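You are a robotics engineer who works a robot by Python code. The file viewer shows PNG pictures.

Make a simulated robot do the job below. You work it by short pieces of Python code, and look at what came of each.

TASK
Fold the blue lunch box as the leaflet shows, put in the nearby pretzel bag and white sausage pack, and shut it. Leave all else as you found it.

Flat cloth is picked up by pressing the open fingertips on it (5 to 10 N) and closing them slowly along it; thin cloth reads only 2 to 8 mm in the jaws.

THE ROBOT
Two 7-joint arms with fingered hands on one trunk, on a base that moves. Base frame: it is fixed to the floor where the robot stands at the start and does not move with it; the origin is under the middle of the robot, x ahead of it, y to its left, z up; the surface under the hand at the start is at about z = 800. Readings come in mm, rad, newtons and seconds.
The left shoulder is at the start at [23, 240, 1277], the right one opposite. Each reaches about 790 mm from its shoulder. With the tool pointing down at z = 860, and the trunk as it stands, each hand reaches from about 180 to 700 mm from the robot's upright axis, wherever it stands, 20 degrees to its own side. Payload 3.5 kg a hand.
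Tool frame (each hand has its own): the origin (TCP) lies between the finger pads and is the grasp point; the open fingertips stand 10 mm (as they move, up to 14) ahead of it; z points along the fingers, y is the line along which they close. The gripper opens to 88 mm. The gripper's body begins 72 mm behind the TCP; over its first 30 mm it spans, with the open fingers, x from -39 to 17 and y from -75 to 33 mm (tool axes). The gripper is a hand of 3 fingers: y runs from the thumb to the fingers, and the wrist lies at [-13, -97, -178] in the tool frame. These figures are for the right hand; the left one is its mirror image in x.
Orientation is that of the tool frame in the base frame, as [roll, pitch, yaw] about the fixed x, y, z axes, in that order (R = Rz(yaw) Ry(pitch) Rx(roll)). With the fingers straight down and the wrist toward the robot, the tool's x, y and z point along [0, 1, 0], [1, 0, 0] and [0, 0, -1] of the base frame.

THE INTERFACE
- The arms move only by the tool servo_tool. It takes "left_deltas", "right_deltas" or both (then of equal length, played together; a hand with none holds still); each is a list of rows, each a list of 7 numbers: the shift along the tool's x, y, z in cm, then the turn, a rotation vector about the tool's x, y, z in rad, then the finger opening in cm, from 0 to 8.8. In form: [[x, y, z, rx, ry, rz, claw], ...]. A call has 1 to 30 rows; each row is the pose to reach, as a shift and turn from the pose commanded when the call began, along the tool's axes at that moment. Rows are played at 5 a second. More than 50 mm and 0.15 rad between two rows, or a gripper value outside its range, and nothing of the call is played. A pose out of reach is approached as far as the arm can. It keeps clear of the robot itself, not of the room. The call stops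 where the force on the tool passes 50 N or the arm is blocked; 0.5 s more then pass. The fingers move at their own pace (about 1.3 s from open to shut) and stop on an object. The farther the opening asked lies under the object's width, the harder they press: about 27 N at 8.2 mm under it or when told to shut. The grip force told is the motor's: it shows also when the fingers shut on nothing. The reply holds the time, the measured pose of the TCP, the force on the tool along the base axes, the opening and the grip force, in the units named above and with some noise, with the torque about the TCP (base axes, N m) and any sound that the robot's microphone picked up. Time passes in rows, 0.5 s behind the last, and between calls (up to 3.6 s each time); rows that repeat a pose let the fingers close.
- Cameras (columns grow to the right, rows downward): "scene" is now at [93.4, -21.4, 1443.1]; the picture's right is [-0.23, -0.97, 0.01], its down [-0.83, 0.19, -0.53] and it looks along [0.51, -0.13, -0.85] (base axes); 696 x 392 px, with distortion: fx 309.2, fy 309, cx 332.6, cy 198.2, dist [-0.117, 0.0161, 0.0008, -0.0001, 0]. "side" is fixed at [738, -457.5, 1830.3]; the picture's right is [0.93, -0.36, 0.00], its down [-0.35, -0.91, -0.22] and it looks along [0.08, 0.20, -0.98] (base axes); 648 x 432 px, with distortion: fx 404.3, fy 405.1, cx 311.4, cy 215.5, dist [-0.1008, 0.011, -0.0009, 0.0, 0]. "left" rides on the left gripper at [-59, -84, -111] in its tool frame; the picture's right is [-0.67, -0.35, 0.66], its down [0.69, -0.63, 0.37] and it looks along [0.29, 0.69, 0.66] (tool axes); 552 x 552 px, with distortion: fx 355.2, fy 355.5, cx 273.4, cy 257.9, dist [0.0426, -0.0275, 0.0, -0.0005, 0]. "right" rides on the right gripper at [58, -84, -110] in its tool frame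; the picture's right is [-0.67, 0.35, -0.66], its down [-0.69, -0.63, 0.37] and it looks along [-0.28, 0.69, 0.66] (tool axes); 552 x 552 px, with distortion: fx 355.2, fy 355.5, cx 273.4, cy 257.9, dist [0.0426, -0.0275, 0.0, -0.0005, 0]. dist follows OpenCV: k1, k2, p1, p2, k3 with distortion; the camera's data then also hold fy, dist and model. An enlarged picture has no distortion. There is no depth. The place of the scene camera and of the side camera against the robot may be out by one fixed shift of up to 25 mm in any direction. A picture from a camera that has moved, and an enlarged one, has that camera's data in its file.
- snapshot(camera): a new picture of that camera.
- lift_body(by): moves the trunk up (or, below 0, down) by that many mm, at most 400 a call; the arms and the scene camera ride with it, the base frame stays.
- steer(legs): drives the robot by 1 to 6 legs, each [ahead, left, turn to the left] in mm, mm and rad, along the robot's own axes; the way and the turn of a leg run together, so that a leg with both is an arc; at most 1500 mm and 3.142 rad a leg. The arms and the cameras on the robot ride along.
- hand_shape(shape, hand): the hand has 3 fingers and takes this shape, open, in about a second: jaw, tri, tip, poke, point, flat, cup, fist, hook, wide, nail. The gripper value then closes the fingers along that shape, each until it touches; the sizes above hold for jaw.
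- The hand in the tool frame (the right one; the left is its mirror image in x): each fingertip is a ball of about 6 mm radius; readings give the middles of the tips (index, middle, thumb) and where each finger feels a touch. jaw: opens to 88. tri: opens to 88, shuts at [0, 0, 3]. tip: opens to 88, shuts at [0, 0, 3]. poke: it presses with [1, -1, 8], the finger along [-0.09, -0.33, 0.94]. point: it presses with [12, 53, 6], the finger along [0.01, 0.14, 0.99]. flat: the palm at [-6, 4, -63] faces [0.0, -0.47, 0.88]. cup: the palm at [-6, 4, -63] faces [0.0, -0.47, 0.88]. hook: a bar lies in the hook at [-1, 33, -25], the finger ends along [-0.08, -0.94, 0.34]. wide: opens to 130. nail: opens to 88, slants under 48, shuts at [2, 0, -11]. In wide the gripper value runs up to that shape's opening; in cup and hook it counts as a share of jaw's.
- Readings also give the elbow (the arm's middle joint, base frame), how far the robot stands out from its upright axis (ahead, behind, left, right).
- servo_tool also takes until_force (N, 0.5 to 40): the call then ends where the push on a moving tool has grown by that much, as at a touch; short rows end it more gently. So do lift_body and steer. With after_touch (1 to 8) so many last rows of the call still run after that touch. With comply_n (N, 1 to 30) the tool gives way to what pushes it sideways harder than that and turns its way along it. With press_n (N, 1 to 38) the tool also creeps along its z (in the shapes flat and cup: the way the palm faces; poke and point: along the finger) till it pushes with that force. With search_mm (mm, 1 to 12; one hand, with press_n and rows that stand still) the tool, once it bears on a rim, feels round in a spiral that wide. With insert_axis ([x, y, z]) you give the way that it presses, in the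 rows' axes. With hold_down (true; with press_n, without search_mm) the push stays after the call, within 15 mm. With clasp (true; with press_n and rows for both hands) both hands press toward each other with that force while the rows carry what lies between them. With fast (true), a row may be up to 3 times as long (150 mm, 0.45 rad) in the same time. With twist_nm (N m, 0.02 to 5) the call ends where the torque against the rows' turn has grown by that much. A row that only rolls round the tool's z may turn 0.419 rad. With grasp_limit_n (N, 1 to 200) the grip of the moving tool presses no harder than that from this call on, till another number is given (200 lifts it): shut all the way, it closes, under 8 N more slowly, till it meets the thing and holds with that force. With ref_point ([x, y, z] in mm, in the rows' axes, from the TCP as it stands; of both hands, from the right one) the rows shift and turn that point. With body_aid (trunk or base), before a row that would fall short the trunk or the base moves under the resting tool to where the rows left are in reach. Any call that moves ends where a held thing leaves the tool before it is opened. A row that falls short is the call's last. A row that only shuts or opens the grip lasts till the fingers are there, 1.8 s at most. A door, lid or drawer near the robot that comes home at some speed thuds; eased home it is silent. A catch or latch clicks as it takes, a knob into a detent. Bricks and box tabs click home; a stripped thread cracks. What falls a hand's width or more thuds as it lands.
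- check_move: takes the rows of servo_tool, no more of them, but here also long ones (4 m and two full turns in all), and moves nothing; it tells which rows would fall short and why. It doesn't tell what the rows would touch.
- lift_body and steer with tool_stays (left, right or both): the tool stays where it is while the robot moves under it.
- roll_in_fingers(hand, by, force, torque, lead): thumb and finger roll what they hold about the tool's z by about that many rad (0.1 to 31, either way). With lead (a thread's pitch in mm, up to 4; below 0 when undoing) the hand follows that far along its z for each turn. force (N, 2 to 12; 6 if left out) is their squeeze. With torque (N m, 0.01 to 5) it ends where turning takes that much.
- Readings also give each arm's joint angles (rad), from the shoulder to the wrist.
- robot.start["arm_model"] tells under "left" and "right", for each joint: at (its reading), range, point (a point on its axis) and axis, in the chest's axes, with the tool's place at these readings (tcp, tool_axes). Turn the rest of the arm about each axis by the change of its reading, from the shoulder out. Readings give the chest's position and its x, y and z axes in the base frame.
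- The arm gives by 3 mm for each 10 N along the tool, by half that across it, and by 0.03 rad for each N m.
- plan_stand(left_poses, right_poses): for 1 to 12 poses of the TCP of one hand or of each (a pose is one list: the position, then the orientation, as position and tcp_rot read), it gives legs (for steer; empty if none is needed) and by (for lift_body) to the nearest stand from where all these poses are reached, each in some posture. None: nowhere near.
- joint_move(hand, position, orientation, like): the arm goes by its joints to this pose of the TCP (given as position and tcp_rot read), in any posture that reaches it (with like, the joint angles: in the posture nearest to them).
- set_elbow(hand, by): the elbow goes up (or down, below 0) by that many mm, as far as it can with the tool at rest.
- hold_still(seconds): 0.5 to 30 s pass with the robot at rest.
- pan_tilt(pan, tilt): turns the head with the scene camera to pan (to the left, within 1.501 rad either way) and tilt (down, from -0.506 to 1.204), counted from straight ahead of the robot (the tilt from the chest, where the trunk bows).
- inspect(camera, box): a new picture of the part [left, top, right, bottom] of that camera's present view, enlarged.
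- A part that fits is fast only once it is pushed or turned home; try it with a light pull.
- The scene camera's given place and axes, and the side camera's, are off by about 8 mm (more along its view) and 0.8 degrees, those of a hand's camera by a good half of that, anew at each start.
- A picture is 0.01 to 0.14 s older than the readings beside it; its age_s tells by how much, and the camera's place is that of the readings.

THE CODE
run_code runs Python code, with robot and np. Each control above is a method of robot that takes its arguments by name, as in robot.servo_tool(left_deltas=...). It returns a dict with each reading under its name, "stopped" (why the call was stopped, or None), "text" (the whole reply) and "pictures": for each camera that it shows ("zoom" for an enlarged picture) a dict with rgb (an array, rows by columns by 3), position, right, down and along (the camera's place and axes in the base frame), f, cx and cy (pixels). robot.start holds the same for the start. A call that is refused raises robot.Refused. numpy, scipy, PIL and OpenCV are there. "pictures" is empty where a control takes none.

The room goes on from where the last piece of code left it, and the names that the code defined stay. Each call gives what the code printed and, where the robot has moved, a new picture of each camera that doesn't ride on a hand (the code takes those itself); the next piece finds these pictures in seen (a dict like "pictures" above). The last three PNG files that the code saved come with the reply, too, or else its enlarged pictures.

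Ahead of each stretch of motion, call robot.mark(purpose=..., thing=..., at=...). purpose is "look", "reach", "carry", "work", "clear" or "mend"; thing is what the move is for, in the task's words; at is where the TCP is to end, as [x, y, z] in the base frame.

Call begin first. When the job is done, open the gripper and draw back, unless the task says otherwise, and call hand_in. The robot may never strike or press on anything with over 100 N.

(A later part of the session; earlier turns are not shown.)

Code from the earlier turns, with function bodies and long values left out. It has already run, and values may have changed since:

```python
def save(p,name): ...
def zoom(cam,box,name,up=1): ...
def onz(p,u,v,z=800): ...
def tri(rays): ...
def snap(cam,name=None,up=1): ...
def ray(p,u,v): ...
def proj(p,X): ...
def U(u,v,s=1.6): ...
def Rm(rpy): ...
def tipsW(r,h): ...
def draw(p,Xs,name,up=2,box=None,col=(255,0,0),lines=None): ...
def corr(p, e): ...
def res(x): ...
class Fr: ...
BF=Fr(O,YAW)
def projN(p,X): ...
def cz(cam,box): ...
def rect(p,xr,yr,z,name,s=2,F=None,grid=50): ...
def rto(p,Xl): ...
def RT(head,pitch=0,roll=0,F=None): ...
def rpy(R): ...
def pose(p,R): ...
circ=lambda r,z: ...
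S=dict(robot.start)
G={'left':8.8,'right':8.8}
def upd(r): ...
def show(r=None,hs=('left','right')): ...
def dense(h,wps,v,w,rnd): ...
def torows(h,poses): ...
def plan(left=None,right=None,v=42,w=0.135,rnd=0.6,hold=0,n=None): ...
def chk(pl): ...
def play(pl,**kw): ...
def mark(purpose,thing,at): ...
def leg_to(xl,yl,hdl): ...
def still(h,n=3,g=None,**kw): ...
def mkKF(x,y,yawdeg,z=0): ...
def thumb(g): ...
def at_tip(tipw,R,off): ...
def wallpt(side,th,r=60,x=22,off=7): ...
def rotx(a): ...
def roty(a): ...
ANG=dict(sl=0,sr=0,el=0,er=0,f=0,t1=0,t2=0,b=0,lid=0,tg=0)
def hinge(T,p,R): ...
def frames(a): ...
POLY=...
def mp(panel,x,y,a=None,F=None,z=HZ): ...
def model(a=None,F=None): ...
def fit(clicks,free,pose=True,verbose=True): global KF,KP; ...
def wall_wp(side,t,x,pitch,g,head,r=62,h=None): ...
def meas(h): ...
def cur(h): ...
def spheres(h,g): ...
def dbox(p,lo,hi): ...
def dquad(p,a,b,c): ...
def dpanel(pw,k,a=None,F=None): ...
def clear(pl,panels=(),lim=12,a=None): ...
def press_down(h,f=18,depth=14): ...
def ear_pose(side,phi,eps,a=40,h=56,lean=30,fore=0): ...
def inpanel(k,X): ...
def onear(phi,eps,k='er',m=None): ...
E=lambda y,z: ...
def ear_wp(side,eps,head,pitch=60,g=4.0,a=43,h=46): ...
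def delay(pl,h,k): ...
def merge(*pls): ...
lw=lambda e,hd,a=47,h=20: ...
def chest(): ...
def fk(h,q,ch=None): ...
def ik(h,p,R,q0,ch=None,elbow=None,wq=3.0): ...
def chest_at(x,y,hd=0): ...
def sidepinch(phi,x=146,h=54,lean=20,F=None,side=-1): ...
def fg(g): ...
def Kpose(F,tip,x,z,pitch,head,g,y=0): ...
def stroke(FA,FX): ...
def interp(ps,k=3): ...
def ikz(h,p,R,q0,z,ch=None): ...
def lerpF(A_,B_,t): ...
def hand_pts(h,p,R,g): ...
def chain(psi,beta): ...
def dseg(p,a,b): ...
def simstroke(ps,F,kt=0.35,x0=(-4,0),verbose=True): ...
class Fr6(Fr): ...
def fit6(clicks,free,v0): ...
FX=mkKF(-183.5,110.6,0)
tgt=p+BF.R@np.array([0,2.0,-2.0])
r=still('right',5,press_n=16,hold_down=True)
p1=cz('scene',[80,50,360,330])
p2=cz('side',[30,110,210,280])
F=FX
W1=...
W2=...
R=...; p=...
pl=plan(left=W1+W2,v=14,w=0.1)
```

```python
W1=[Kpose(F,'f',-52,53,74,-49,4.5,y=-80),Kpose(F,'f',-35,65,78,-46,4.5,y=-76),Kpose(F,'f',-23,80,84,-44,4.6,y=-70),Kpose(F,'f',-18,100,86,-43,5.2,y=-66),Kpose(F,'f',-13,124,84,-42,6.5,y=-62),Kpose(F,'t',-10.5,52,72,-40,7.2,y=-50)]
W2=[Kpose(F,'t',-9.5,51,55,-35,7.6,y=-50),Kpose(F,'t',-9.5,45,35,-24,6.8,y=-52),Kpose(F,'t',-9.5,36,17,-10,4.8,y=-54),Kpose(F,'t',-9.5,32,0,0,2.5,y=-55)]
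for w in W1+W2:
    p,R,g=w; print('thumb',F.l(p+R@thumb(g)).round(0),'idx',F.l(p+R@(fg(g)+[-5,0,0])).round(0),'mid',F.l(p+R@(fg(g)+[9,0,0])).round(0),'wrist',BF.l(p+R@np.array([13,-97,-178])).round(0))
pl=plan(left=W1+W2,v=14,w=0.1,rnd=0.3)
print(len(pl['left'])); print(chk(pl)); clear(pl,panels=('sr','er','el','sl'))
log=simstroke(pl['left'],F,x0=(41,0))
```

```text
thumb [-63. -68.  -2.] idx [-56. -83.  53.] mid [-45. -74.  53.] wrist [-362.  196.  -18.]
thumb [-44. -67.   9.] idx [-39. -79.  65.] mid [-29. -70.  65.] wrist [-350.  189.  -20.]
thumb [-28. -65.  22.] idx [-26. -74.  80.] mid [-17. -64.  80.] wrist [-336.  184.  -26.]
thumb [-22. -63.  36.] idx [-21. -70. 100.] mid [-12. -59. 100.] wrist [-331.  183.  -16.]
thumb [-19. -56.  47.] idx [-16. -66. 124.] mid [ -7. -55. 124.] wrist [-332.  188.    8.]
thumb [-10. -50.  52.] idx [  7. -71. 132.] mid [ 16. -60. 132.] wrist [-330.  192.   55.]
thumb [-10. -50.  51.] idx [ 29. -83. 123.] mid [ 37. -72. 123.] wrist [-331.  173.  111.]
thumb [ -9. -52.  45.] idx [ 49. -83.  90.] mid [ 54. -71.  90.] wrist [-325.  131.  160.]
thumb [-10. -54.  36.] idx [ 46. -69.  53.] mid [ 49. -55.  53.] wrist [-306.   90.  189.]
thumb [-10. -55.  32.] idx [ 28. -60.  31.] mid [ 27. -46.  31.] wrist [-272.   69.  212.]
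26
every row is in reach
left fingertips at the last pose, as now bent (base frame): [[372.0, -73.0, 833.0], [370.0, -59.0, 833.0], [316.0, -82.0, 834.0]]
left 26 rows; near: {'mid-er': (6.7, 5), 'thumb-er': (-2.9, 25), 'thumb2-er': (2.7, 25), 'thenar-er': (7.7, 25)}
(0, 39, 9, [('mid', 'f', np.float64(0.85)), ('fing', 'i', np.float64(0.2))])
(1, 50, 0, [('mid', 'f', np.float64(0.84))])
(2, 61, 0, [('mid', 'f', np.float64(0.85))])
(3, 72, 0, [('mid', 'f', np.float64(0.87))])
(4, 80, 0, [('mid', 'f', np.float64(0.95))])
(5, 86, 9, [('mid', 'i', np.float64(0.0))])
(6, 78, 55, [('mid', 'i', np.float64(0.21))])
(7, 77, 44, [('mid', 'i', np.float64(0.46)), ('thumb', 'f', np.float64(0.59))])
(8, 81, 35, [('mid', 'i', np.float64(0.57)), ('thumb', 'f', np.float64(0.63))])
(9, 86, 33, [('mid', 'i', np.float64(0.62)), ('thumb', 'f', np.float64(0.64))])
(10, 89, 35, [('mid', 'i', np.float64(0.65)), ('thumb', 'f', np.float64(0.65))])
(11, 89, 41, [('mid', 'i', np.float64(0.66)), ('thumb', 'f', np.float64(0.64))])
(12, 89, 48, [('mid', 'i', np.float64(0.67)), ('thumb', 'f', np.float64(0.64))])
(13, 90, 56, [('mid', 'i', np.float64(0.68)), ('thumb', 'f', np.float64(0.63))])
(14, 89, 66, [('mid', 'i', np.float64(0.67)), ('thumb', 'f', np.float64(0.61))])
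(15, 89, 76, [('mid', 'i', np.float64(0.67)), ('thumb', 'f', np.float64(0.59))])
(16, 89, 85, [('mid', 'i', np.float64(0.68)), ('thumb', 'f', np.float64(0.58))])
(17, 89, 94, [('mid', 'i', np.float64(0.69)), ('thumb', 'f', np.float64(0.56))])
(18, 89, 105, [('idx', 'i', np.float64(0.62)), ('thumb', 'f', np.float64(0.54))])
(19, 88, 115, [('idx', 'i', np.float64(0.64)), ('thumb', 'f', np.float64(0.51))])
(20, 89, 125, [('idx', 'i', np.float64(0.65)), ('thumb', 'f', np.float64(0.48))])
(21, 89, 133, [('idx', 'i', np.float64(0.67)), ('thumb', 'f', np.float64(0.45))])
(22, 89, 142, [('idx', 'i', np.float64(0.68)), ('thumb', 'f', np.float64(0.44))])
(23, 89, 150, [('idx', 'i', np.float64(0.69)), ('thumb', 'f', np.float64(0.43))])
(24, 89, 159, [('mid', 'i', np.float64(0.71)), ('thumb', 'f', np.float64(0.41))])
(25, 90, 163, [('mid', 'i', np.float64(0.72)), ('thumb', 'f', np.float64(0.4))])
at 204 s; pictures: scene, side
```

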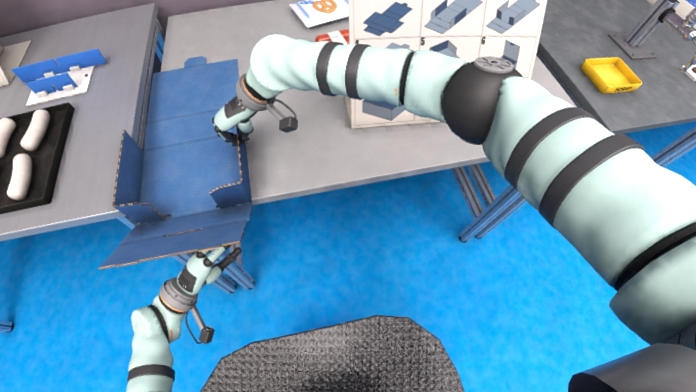

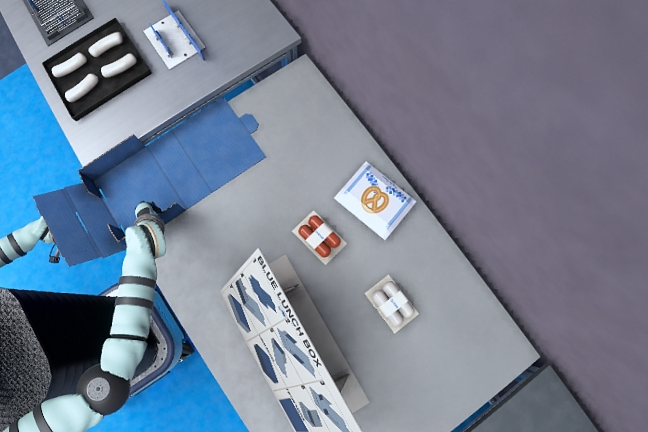

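```python
pl=plan(left=W1+W2[:1],v=12,w=0.09,rnd=0.3)
print(len(pl['left']))
mark('work','blue lunch box: raise the front wall and roll the inner wall over',pl['left'][-1][0])
r=play(pl); show(r)
print('tips KF',F.l(tipsW(S,'left')).round(1))
ANG.update(f=89,t1=30,t2=30)
p1=cz('scene',[80,50,360,330]); p2=cz('side',[60,110,200,240])
draw(p1,[],'a.png',2,lines=model()); draw(p2,[],'b.png',2,lines=model())
```

```text
16
 | left_touch: [-, [12.7, 48.1, 9.5], -]
 | right_still pressing with: 16
 | right_touch: [[5.4, 0.4, 3.2], [-10.2, -0.2, 1.7], [0.1, -2.7, 2.0]]
 | left joints allow a turn about the tool's z of: [6.283, -0.524]
left tcp [-171.1   47.6   88.9] y [ 0.47 -0.32  0.82] z [ 0.68 -0.47 -0.57] F [-1.2  1.1  3. ] w 76.7 g 0.1 elbow [-594.  293.  105.]
   tips [[-151.6, 28.3, 123.7], [-143.2, 39.2, 125.1], [-191.0, 61.5, 51.5]] q [-0.05, 0.48, -0.33, 2.02, 1.51, -0.18, -1.01]
right tcp [-67.9   4.6  47.3] y [0. 1. 0.] z [ 0.14  0.   -0.99] F [-0.6 -1.3 16. ] w 0.0 g 26.7 elbow [-265. -305.  294.]
   tips [[-72.4, 7.4, 48.6], [-58.3, 8.6, 51.6], [-68.4, -1.3, 50.0]] q [1.35, 0.3, -1.29, 0.99, 1.93, -0.92, -0.61]
t 207.5 robot [-618.6  -77.8] 0.0 chest [-616.  -78.  379.]
tips KF [[ 31.9 -82.3 123.7]
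 [ 40.3 -71.4 125.1]
 [ -7.5 -49.1  51.5]]
at 207 s; pictures: scene, side, a.png, b.png
```

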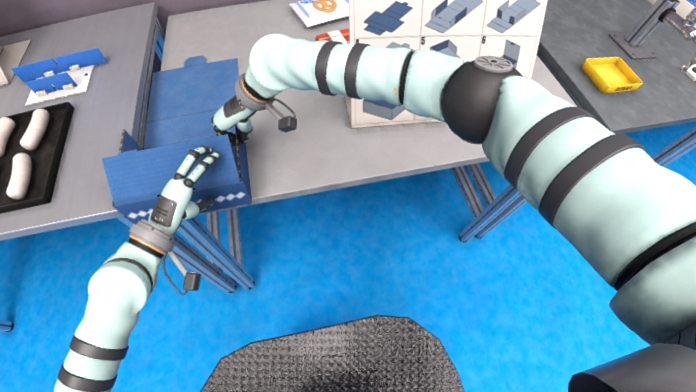

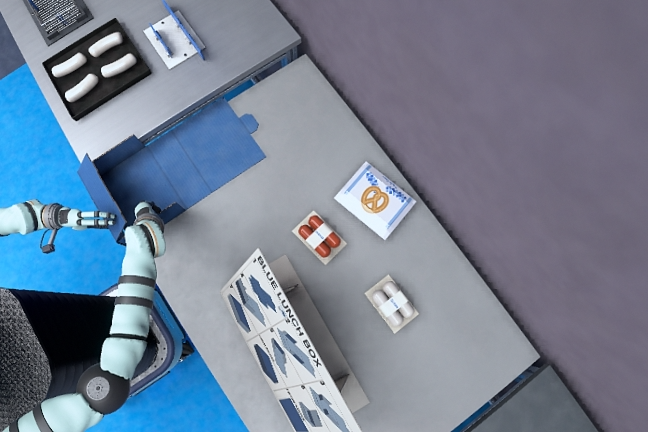

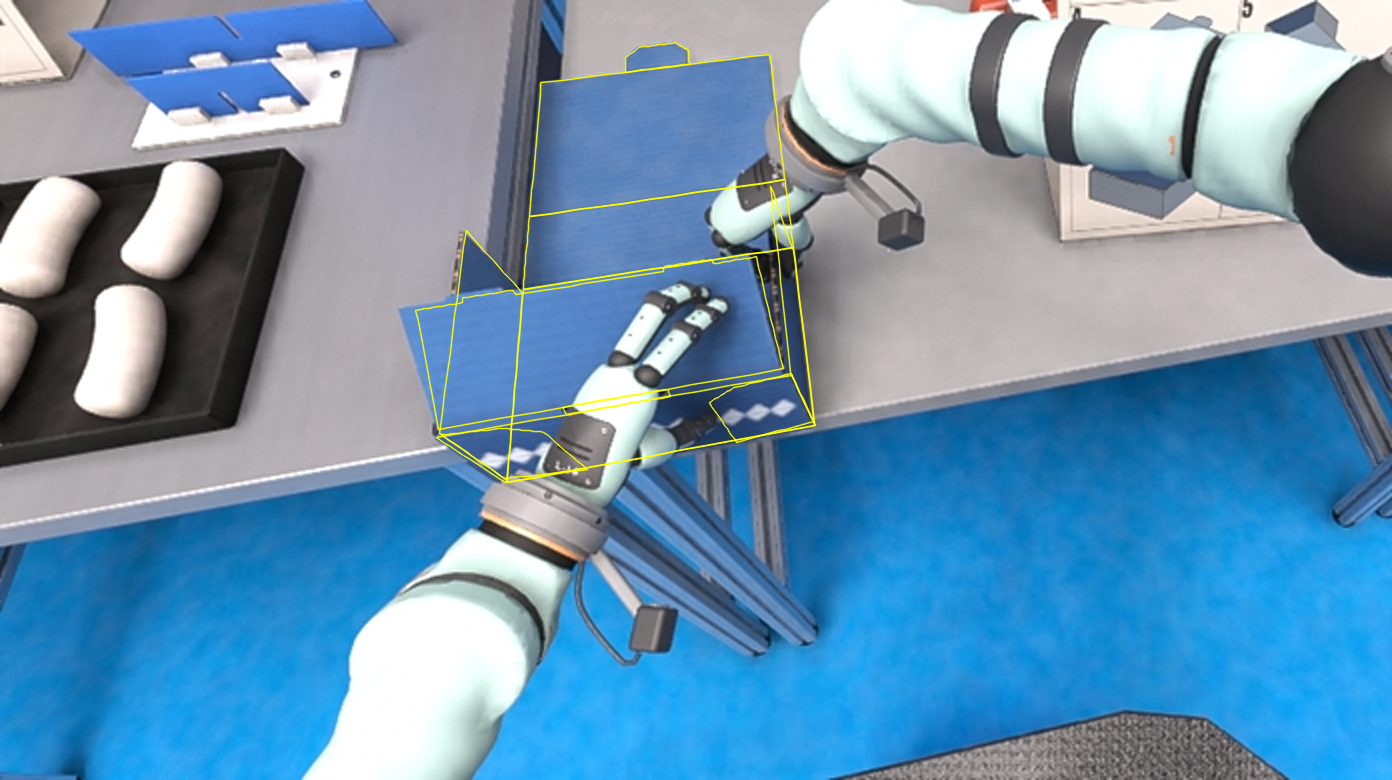

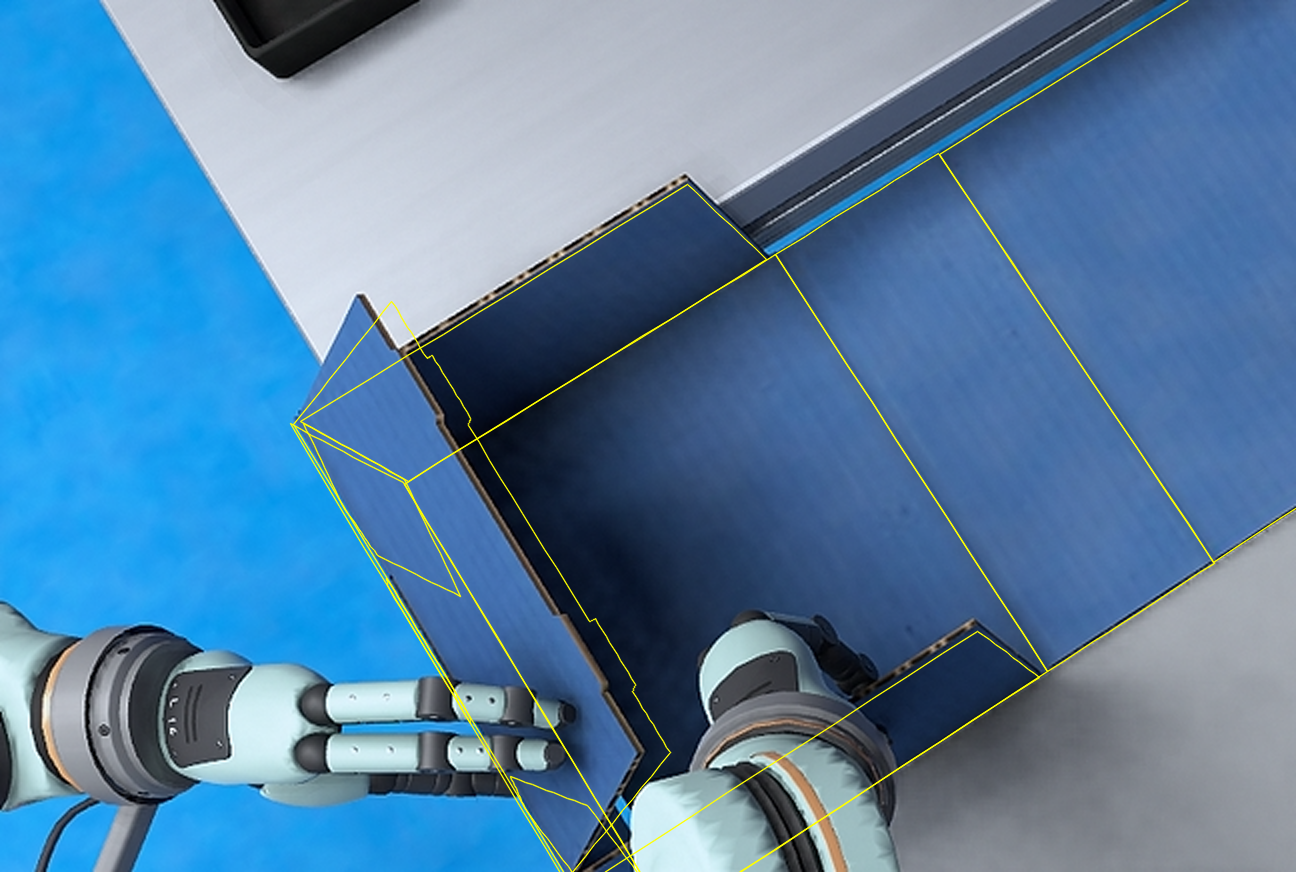

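```python
p,R=cur('right')
mark('work','blue lunch box: keep the right side wall upright',p+BF.R@np.array([0,-4.5,0]))
r=upd(robot.servo_tool(right_deltas=[[0,-0.15,0,0,0,0,G['right']],[0,-0.3,0,0,0,0,G['right']],[0,-0.45,0,0,0,0,G['right']],[0,-0.45,0,0,0,0,G['right']]],press_n=16,hold_down=True)); show(r)
ANG.update(f=90,t1=23,t2=23)
p1=cz('scene',[90,110,270,250]); p2=cz('side',[60,130,190,260])
draw(p1,[],'a.png',2,lines=model()); draw(p2,[],'b.png',2,lines=model())
pl_=snap('left') if 0 else None
```

```text
| left_touch: [-, [11.5, 45.1, 10.2], -]
 | right_still pressing with: 16
 | right_touch: [[4.6, -0.7, 3.2], [-10.4, -0.4, 1.9], [0.5, -2.9, 2.2]]
 | right joints allow a turn about the tool's z of: [0.349, -0.349]
left tcp [-171.5   47.9   89. ] y [ 0.46 -0.32  0.83] z [ 0.68 -0.47 -0.56] F [-0.5 -0.8  3.2] w 75.7 g 0.1 elbow [-594.  293.  105.]
   tips [[-151.8, 28.2, 123.8], [-143.6, 39.2, 123.7], [-191.1, 61.5, 51.6]] q [-0.04, 0.48, -0.33, 2.02, 1.51, -0.18, -1.01]
right tcp [-69.2  -1.8  46.3] y [0.   1.   0.01] z [ 0.15  0.01 -0.99] F [ 0.3  0.  16.9] w 0.0 g 27.5 elbow [-270. -312.  295.]
   tips [[-73.6, 1.4, 47.8], [-59.5, 2.5, 50.8], [-69.6, -7.4, 49.2]] q [1.34, 0.31, -1.29, 1.0, 1.93, -0.92, -0.61]
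t 208.6 robot [-618.6  -77.8] 0.0 chest [-616.  -78.  379.]
at 209 s; pictures: scene, side, a.png, b.png
```

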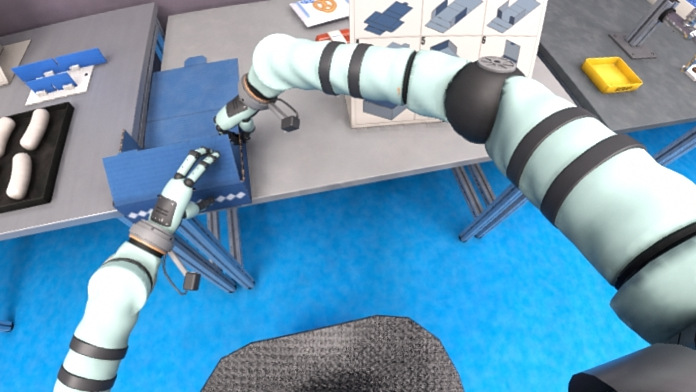

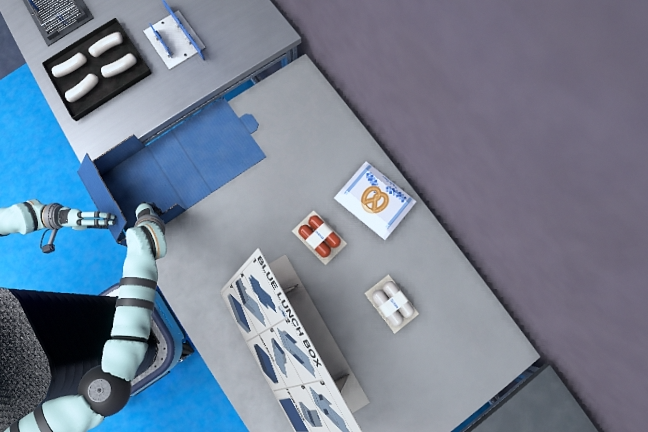

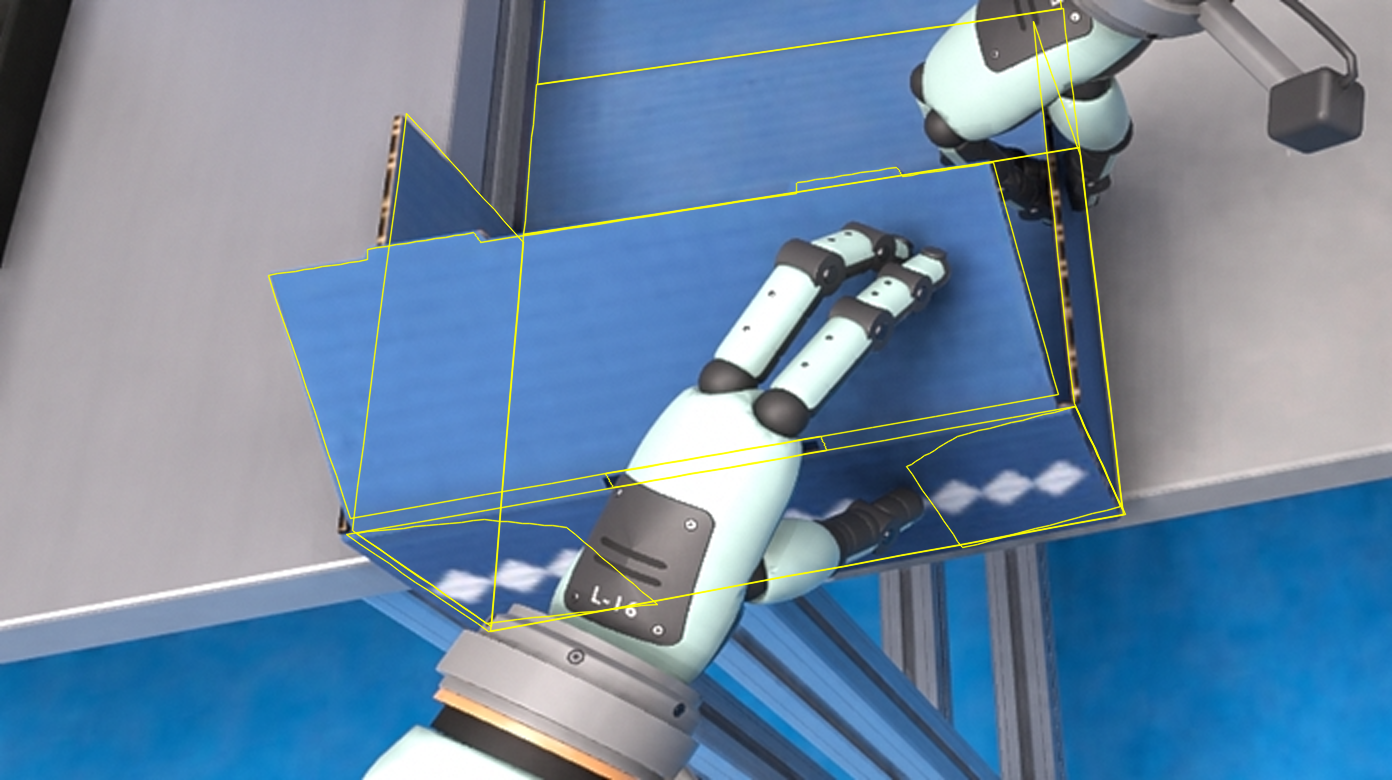

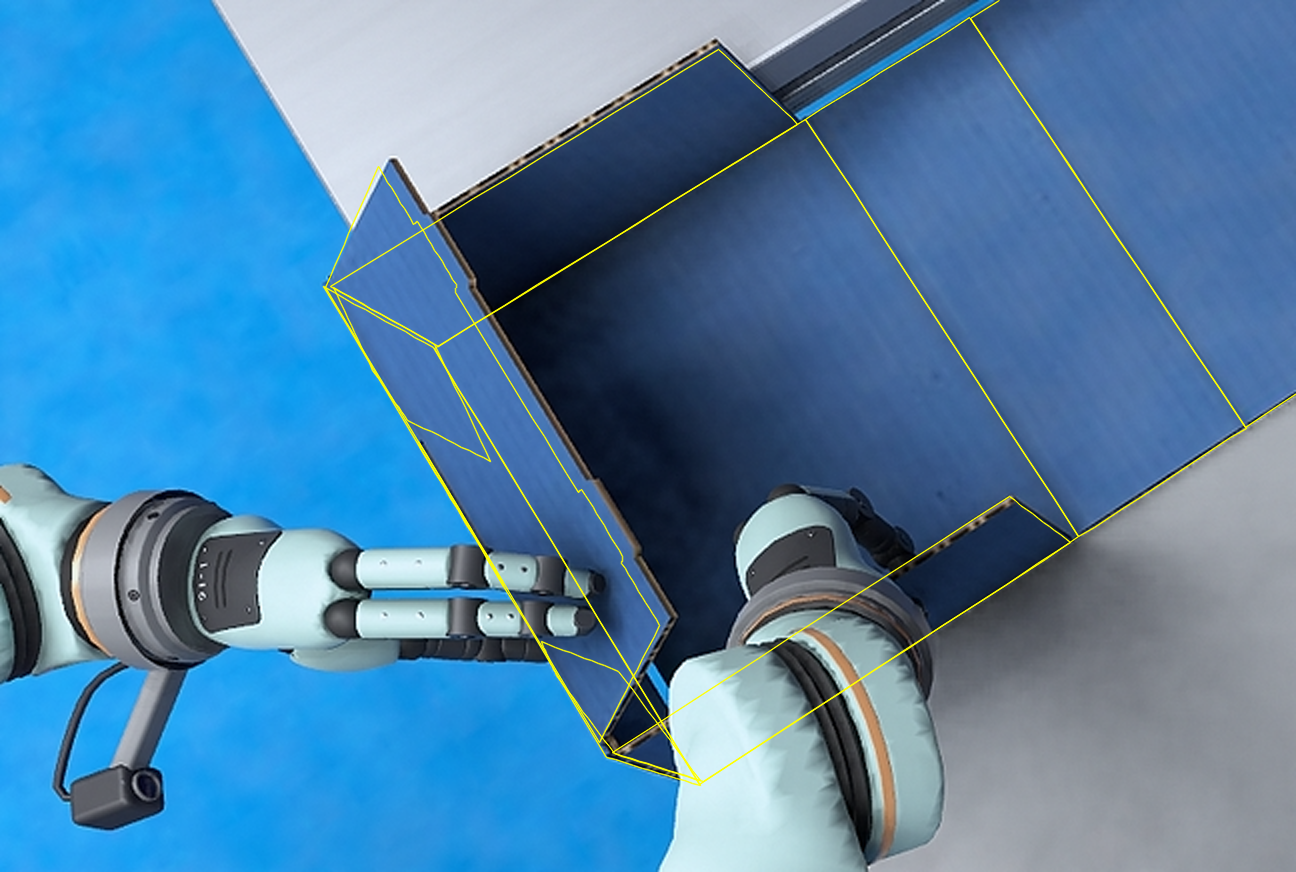

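```python
W2=[Kpose(F,'t',-8.5,46,35,-24,6.8,y=-51),Kpose(F,'t',-8.5,37,17,-10,4.9,y=-53),Kpose(F,'t',-8.5,32,3,0,2.8,y=-54)]
pl=plan(left=W2,v=10,w=0.075,rnd=0.4)
print(len(pl['left'])); t=chk(pl); print(t)
if 'every row' in t:
    mark('work','blue lunch box: roll the inner wall over the ears and down',pl['left'][-1][0])
    r=play(pl,until_force=14); show(r)
    print('tips KF',F.l(tipsW(S,'left')).round(1))
    ANG.update(f=90,t1=80,t2=80)
    p1=cz('scene',[90,110,270,250]); p2=cz('side',[60,130,190,260])
    draw(p1,[],'a.png',2,lines=model()); draw(p2,[],'b.png',2,lines=model())
```

```text
16
every row is in reach
left fingertips at the last pose, as now bent (base frame): [[388.0, -69.0, 835.0], [384.0, -56.0, 835.0], [300.0, -85.0, 832.0]]
STOPPED: stopped in row 10 (left hand): the held thing left the tool; the commanded pose is now the measured one
 | left_touch: [[-4.7, 37.1, 6.1], [7.1, 37.0, 8.4], -]
 | right_still pressing with: 16
 | right_touch: [[5.0, 1.1, 3.3], [-9.8, 0.8, 1.5], [0.7, -3.4, 1.8]]
 | left joints allow a turn about the tool's z of: [6.109, -0.175]
 | stopped in row 10 (left hand): the held thing left the tool; the commanded pose is now the measured one
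left tcp [-163.3   51.2   60.7] y [ 0.86 -0.26  0.44] z [ 0.42 -0.14 -0.9 ] F [ 1.6 -1.   3.3] w 60.6 g 4.8 elbow [-575.  184.   73.]
   tips [[-129.7, 35.0, 76.4], [-125.8, 49.8, 76.2], [-190.5, 59.4, 43.6]] q [0.01, 0.1, -0.23, 2.16, 0.4, -1.1, 0.28]
right tcp [-69.   -2.1  46.8] y [0.   1.   0.01] z [ 0.14  0.01 -0.99] F [-1.7  3.5 14.7] w 0.0 g 26.4 elbow [-268. -311.  295.]
   tips [[-73.7, 1.6, 47.7], [-59.6, 2.7, 50.7], [-69.7, -7.1, 49.1]] q [1.34, 0.31, -1.29, 1.0, 1.93, -0.92, -0.61]
t 211.1 robot [-618.6  -77.8] 0.0 chest [-614.  -78.  380.]
tips KF [[ 53.8 -75.6  76.4]
 [ 57.7 -60.8  76.2]
 [ -7.  -51.2  43.6]]
at 211 s; pictures: scene, side, a.png, b.png
```

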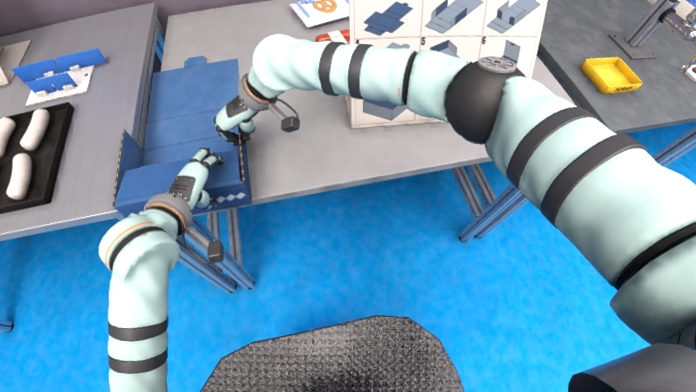

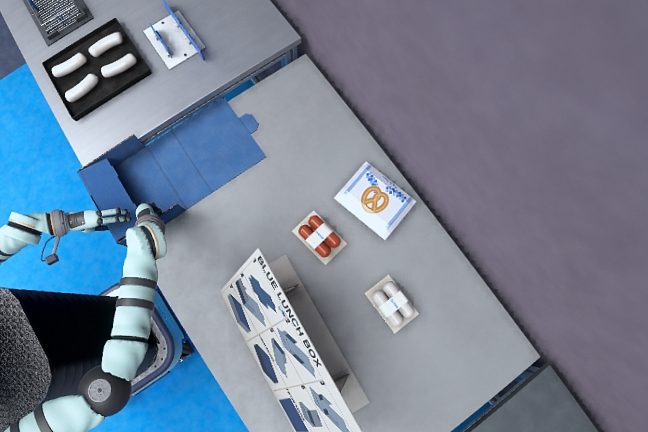

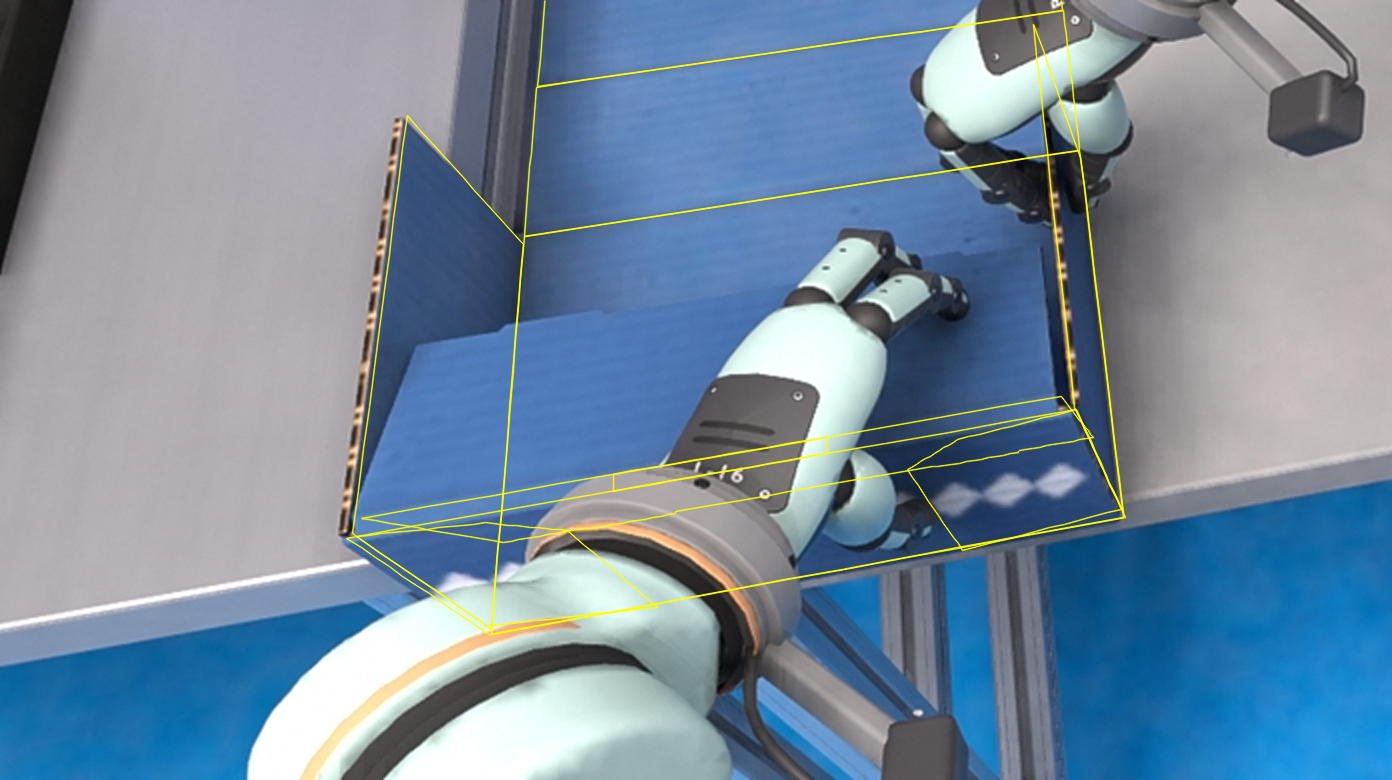

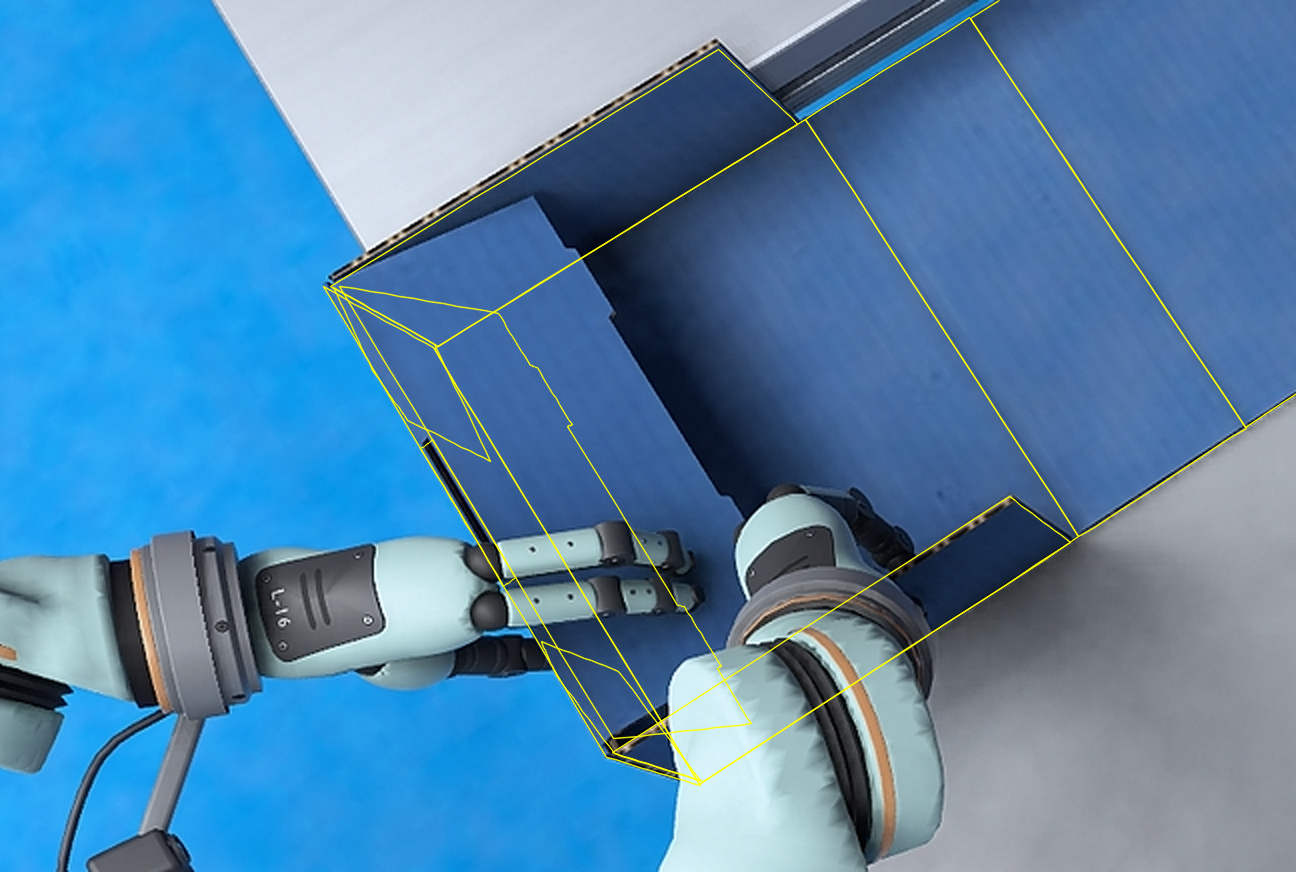

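```python
G['left']=S['left_width']/10-0.2
W2=[Kpose(F,'t',-8.0,37,17,-10,4.9,y=-53),Kpose(F,'t',-8.0,32,3,0,2.8,y=-54)]
pl=plan(left=W2,v=10,w=0.07,rnd=0.4)
print(len(pl['left'])); t=chk(pl); print(t)
if 'every row' in t:
    mark('work','blue lunch box: roll the inner wall down against the ears',pl['left'][-1][0])
    r=play(pl); show(r)
    print('tips KF',F.l(tipsW(S,'left')).round(1))
    ANG.update(f=90,t1=80,t2=80)
    p1=cz('scene',[90,110,270,250]); p2=cz('side',[60,130,190,260])
    draw(p1,[],'a.png',2,lines=model()); draw(p2,[],'b.png',2,lines=model())
```

```text
9
every row is in reach
left fingertips at the last pose, as now bent (base frame): [[384.0, -72.0, 836.0], [380.0, -59.0, 836.0], [314.0, -84.0, 833.0]]
 | left_touch: [[-5.2, 22.5, 4.9], [9.4, 22.2, 5.1], -]
 | right_still pressing with: 16
 | right_touch: [[4.6, 0.8, 3.4], [-9.9, 1.4, 2.0], [-0.7, -1.9, 1.1]]
 | left joints allow a turn about the tool's z of: [3.491, -0.349]
left tcp [-173.2   55.1   36.6] y [ 1.   -0.01  0.06] z [ 0.06  0.   -1.  ] F [ 2.7 -1.   1. ] w 37.3 g 4.4 elbow [-523.  150.   79.]
   tips [[-146.7, 49.9, 35.2], [-146.7, 63.4, 35.2], [-192.5, 53.7, 34.4]] q [0.19, 0.0, -0.27, 2.07, 0.37, -1.78, 0.83]
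right tcp [-68.6  -2.3  46.4] y [0.   1.   0.01] z [ 0.14  0.01 -0.99] F [-2.7  3.7 15.7] w 0.0 g 27.1 elbow [-268. -311.  295.]
   tips [[-73.5, 1.4, 47.6], [-59.4, 2.6, 50.6], [-69.5, -7.3, 49.0]] q [1.34, 0.31, -1.29, 1.0, 1.93, -0.92, -0.61]
t 213.4 robot [-618.6  -77.8] 0.0 chest [-614.  -78.  379.]
tips KF [[ 36.8 -60.7  35.2]
 [ 36.8 -47.2  35.2]
 [ -9.  -56.9  34.4]]
at 213 s; pictures: scene, side, a.png, b.png
```

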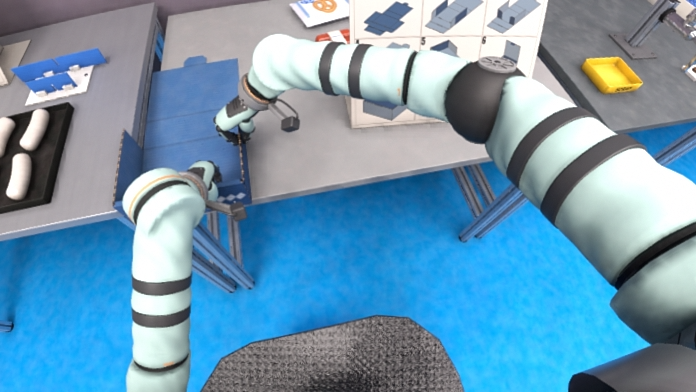

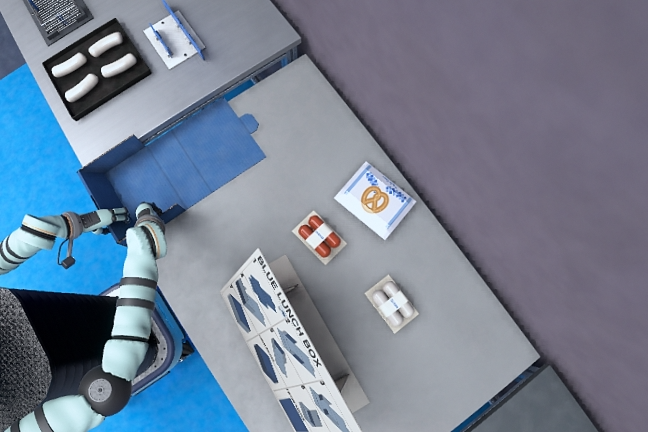

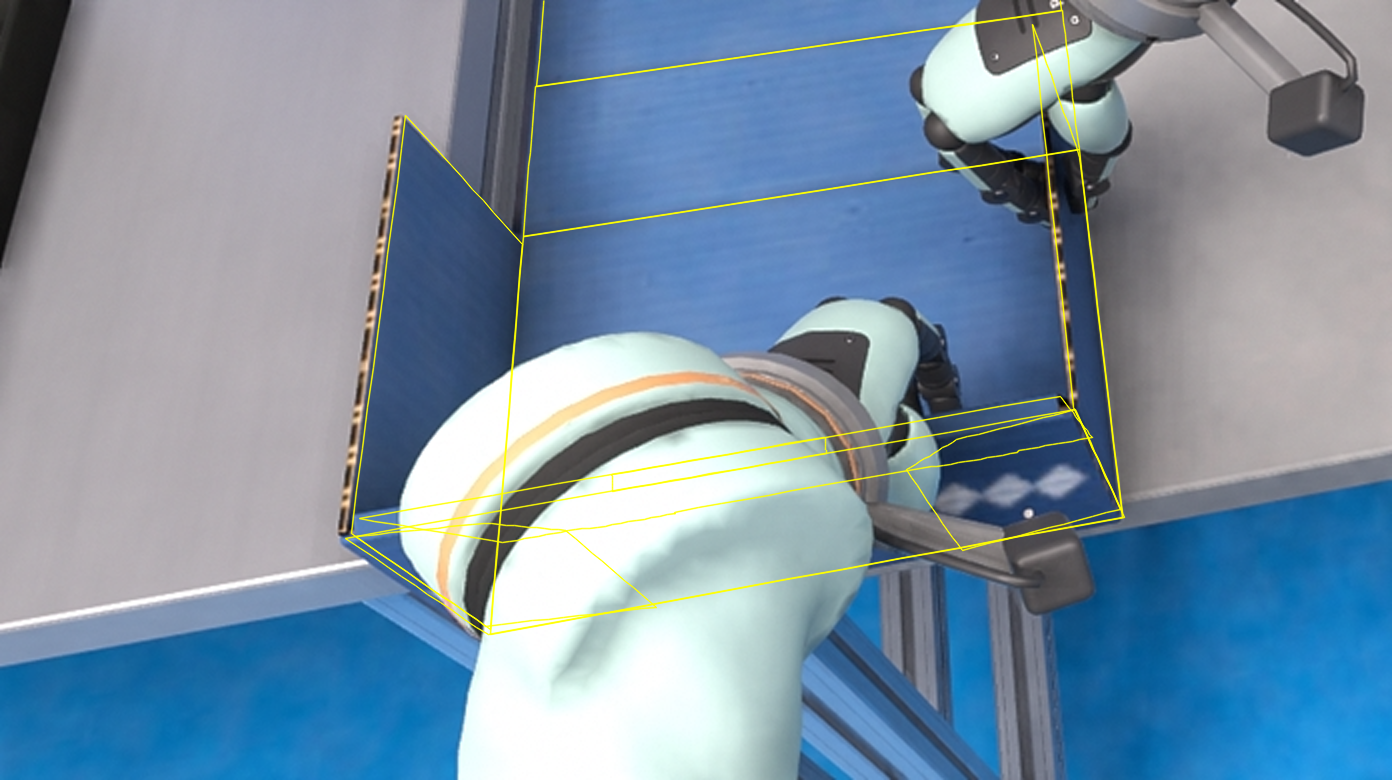

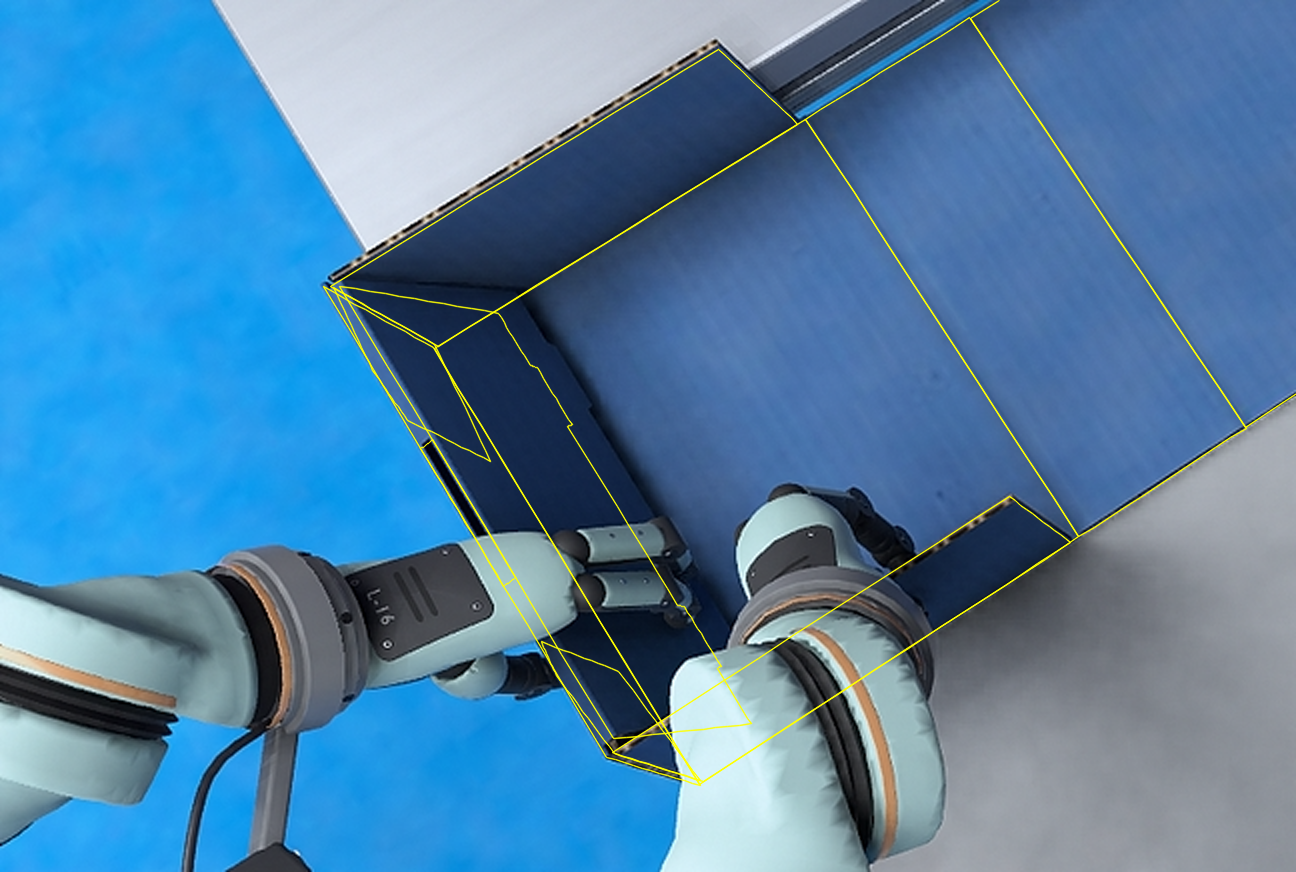

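```python
R=RT(0,0,F=F)
p0,R0_=cur('left')
rows=[(F.w((8.0,-55,35)),RT(0,2,F=F),2.0),(F.w((5.5,-55,33.5)),RT(0,1,F=F),1.3),(F.w((3.5,-55,32)),R,0.6),(F.w((2.0,-55,31)),R,0.0)]
pl={'left':rows+[rows[-1]]*4}
mark('work','blue lunch box: press the inner wall out against the ears',rows[-1][0])
r=play(pl,grasp_limit_n=26); show(r)
print('tips KF',F.l(tipsW(S,'left')).round(1))
ANG.update(f=90,t1=90,t2=90)
p1=cz('scene',[90,110,270,250]); p2=cz('side',[60,130,190,260])
draw(p1,[],'a.png',2,lines=model()); draw(p2,[],'b.png',2,lines=model())
```

```text
| left_mean force: [2.48, -0.54, 1.96]
 | left_touch: [[-5.1, 11.0, 4.8], [8.8, 11.6, 2.7], [-1.3, -4.1, 0.1]]
 | right_mean force: [-2.1, 3.17, 15.57]
 | right_still pressing with: 16
 | right_touch: [[5.2, 0.8, 3.2], [-9.8, 1.2, 2.2], [-0.2, -2.3, 1.7]]
 | left joints allow a turn about the tool's z of: [3.491, -0.349]
left tcp [-181.2   56.2   30.5] y [ 1.    0.01 -0.  ] z [-0. -0. -1.] F [ 2.4 -0.9  2.3] w 15.9 g 20.5 elbow [-512.  176.   81.]
   tips [[-166.6, 51.4, 27.9], [-165.6, 66.1, 27.9], [-188.2, 54.8, 31.0]] q [0.22, 0.09, -0.32, 2.07, 0.47, -1.88, 0.98]
right tcp [-68.9  -2.2  46.3] y [0.   1.   0.01] z [ 0.14  0.01 -0.99] F [-1.5  3.2 15.3] w 0.0 g 27.3 elbow [-269. -309.  294.]
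   tips [[-73.6, 1.5, 47.4], [-59.5, 2.6, 50.4], [-69.6, -7.3, 48.8]] q [1.34, 0.31, -1.29, 1.0, 1.93, -0.92, -0.61]
t 215.6 robot [-618.6  -77.8] 0.0 chest [-614.  -78.  380.]
tips KF [[ 16.9 -59.2  27.9]
 [ 17.9 -44.5  27.9]
 [ -4.7 -55.8  31. ]]
at 216 s; pictures: scene, side, a.png, b.png
```

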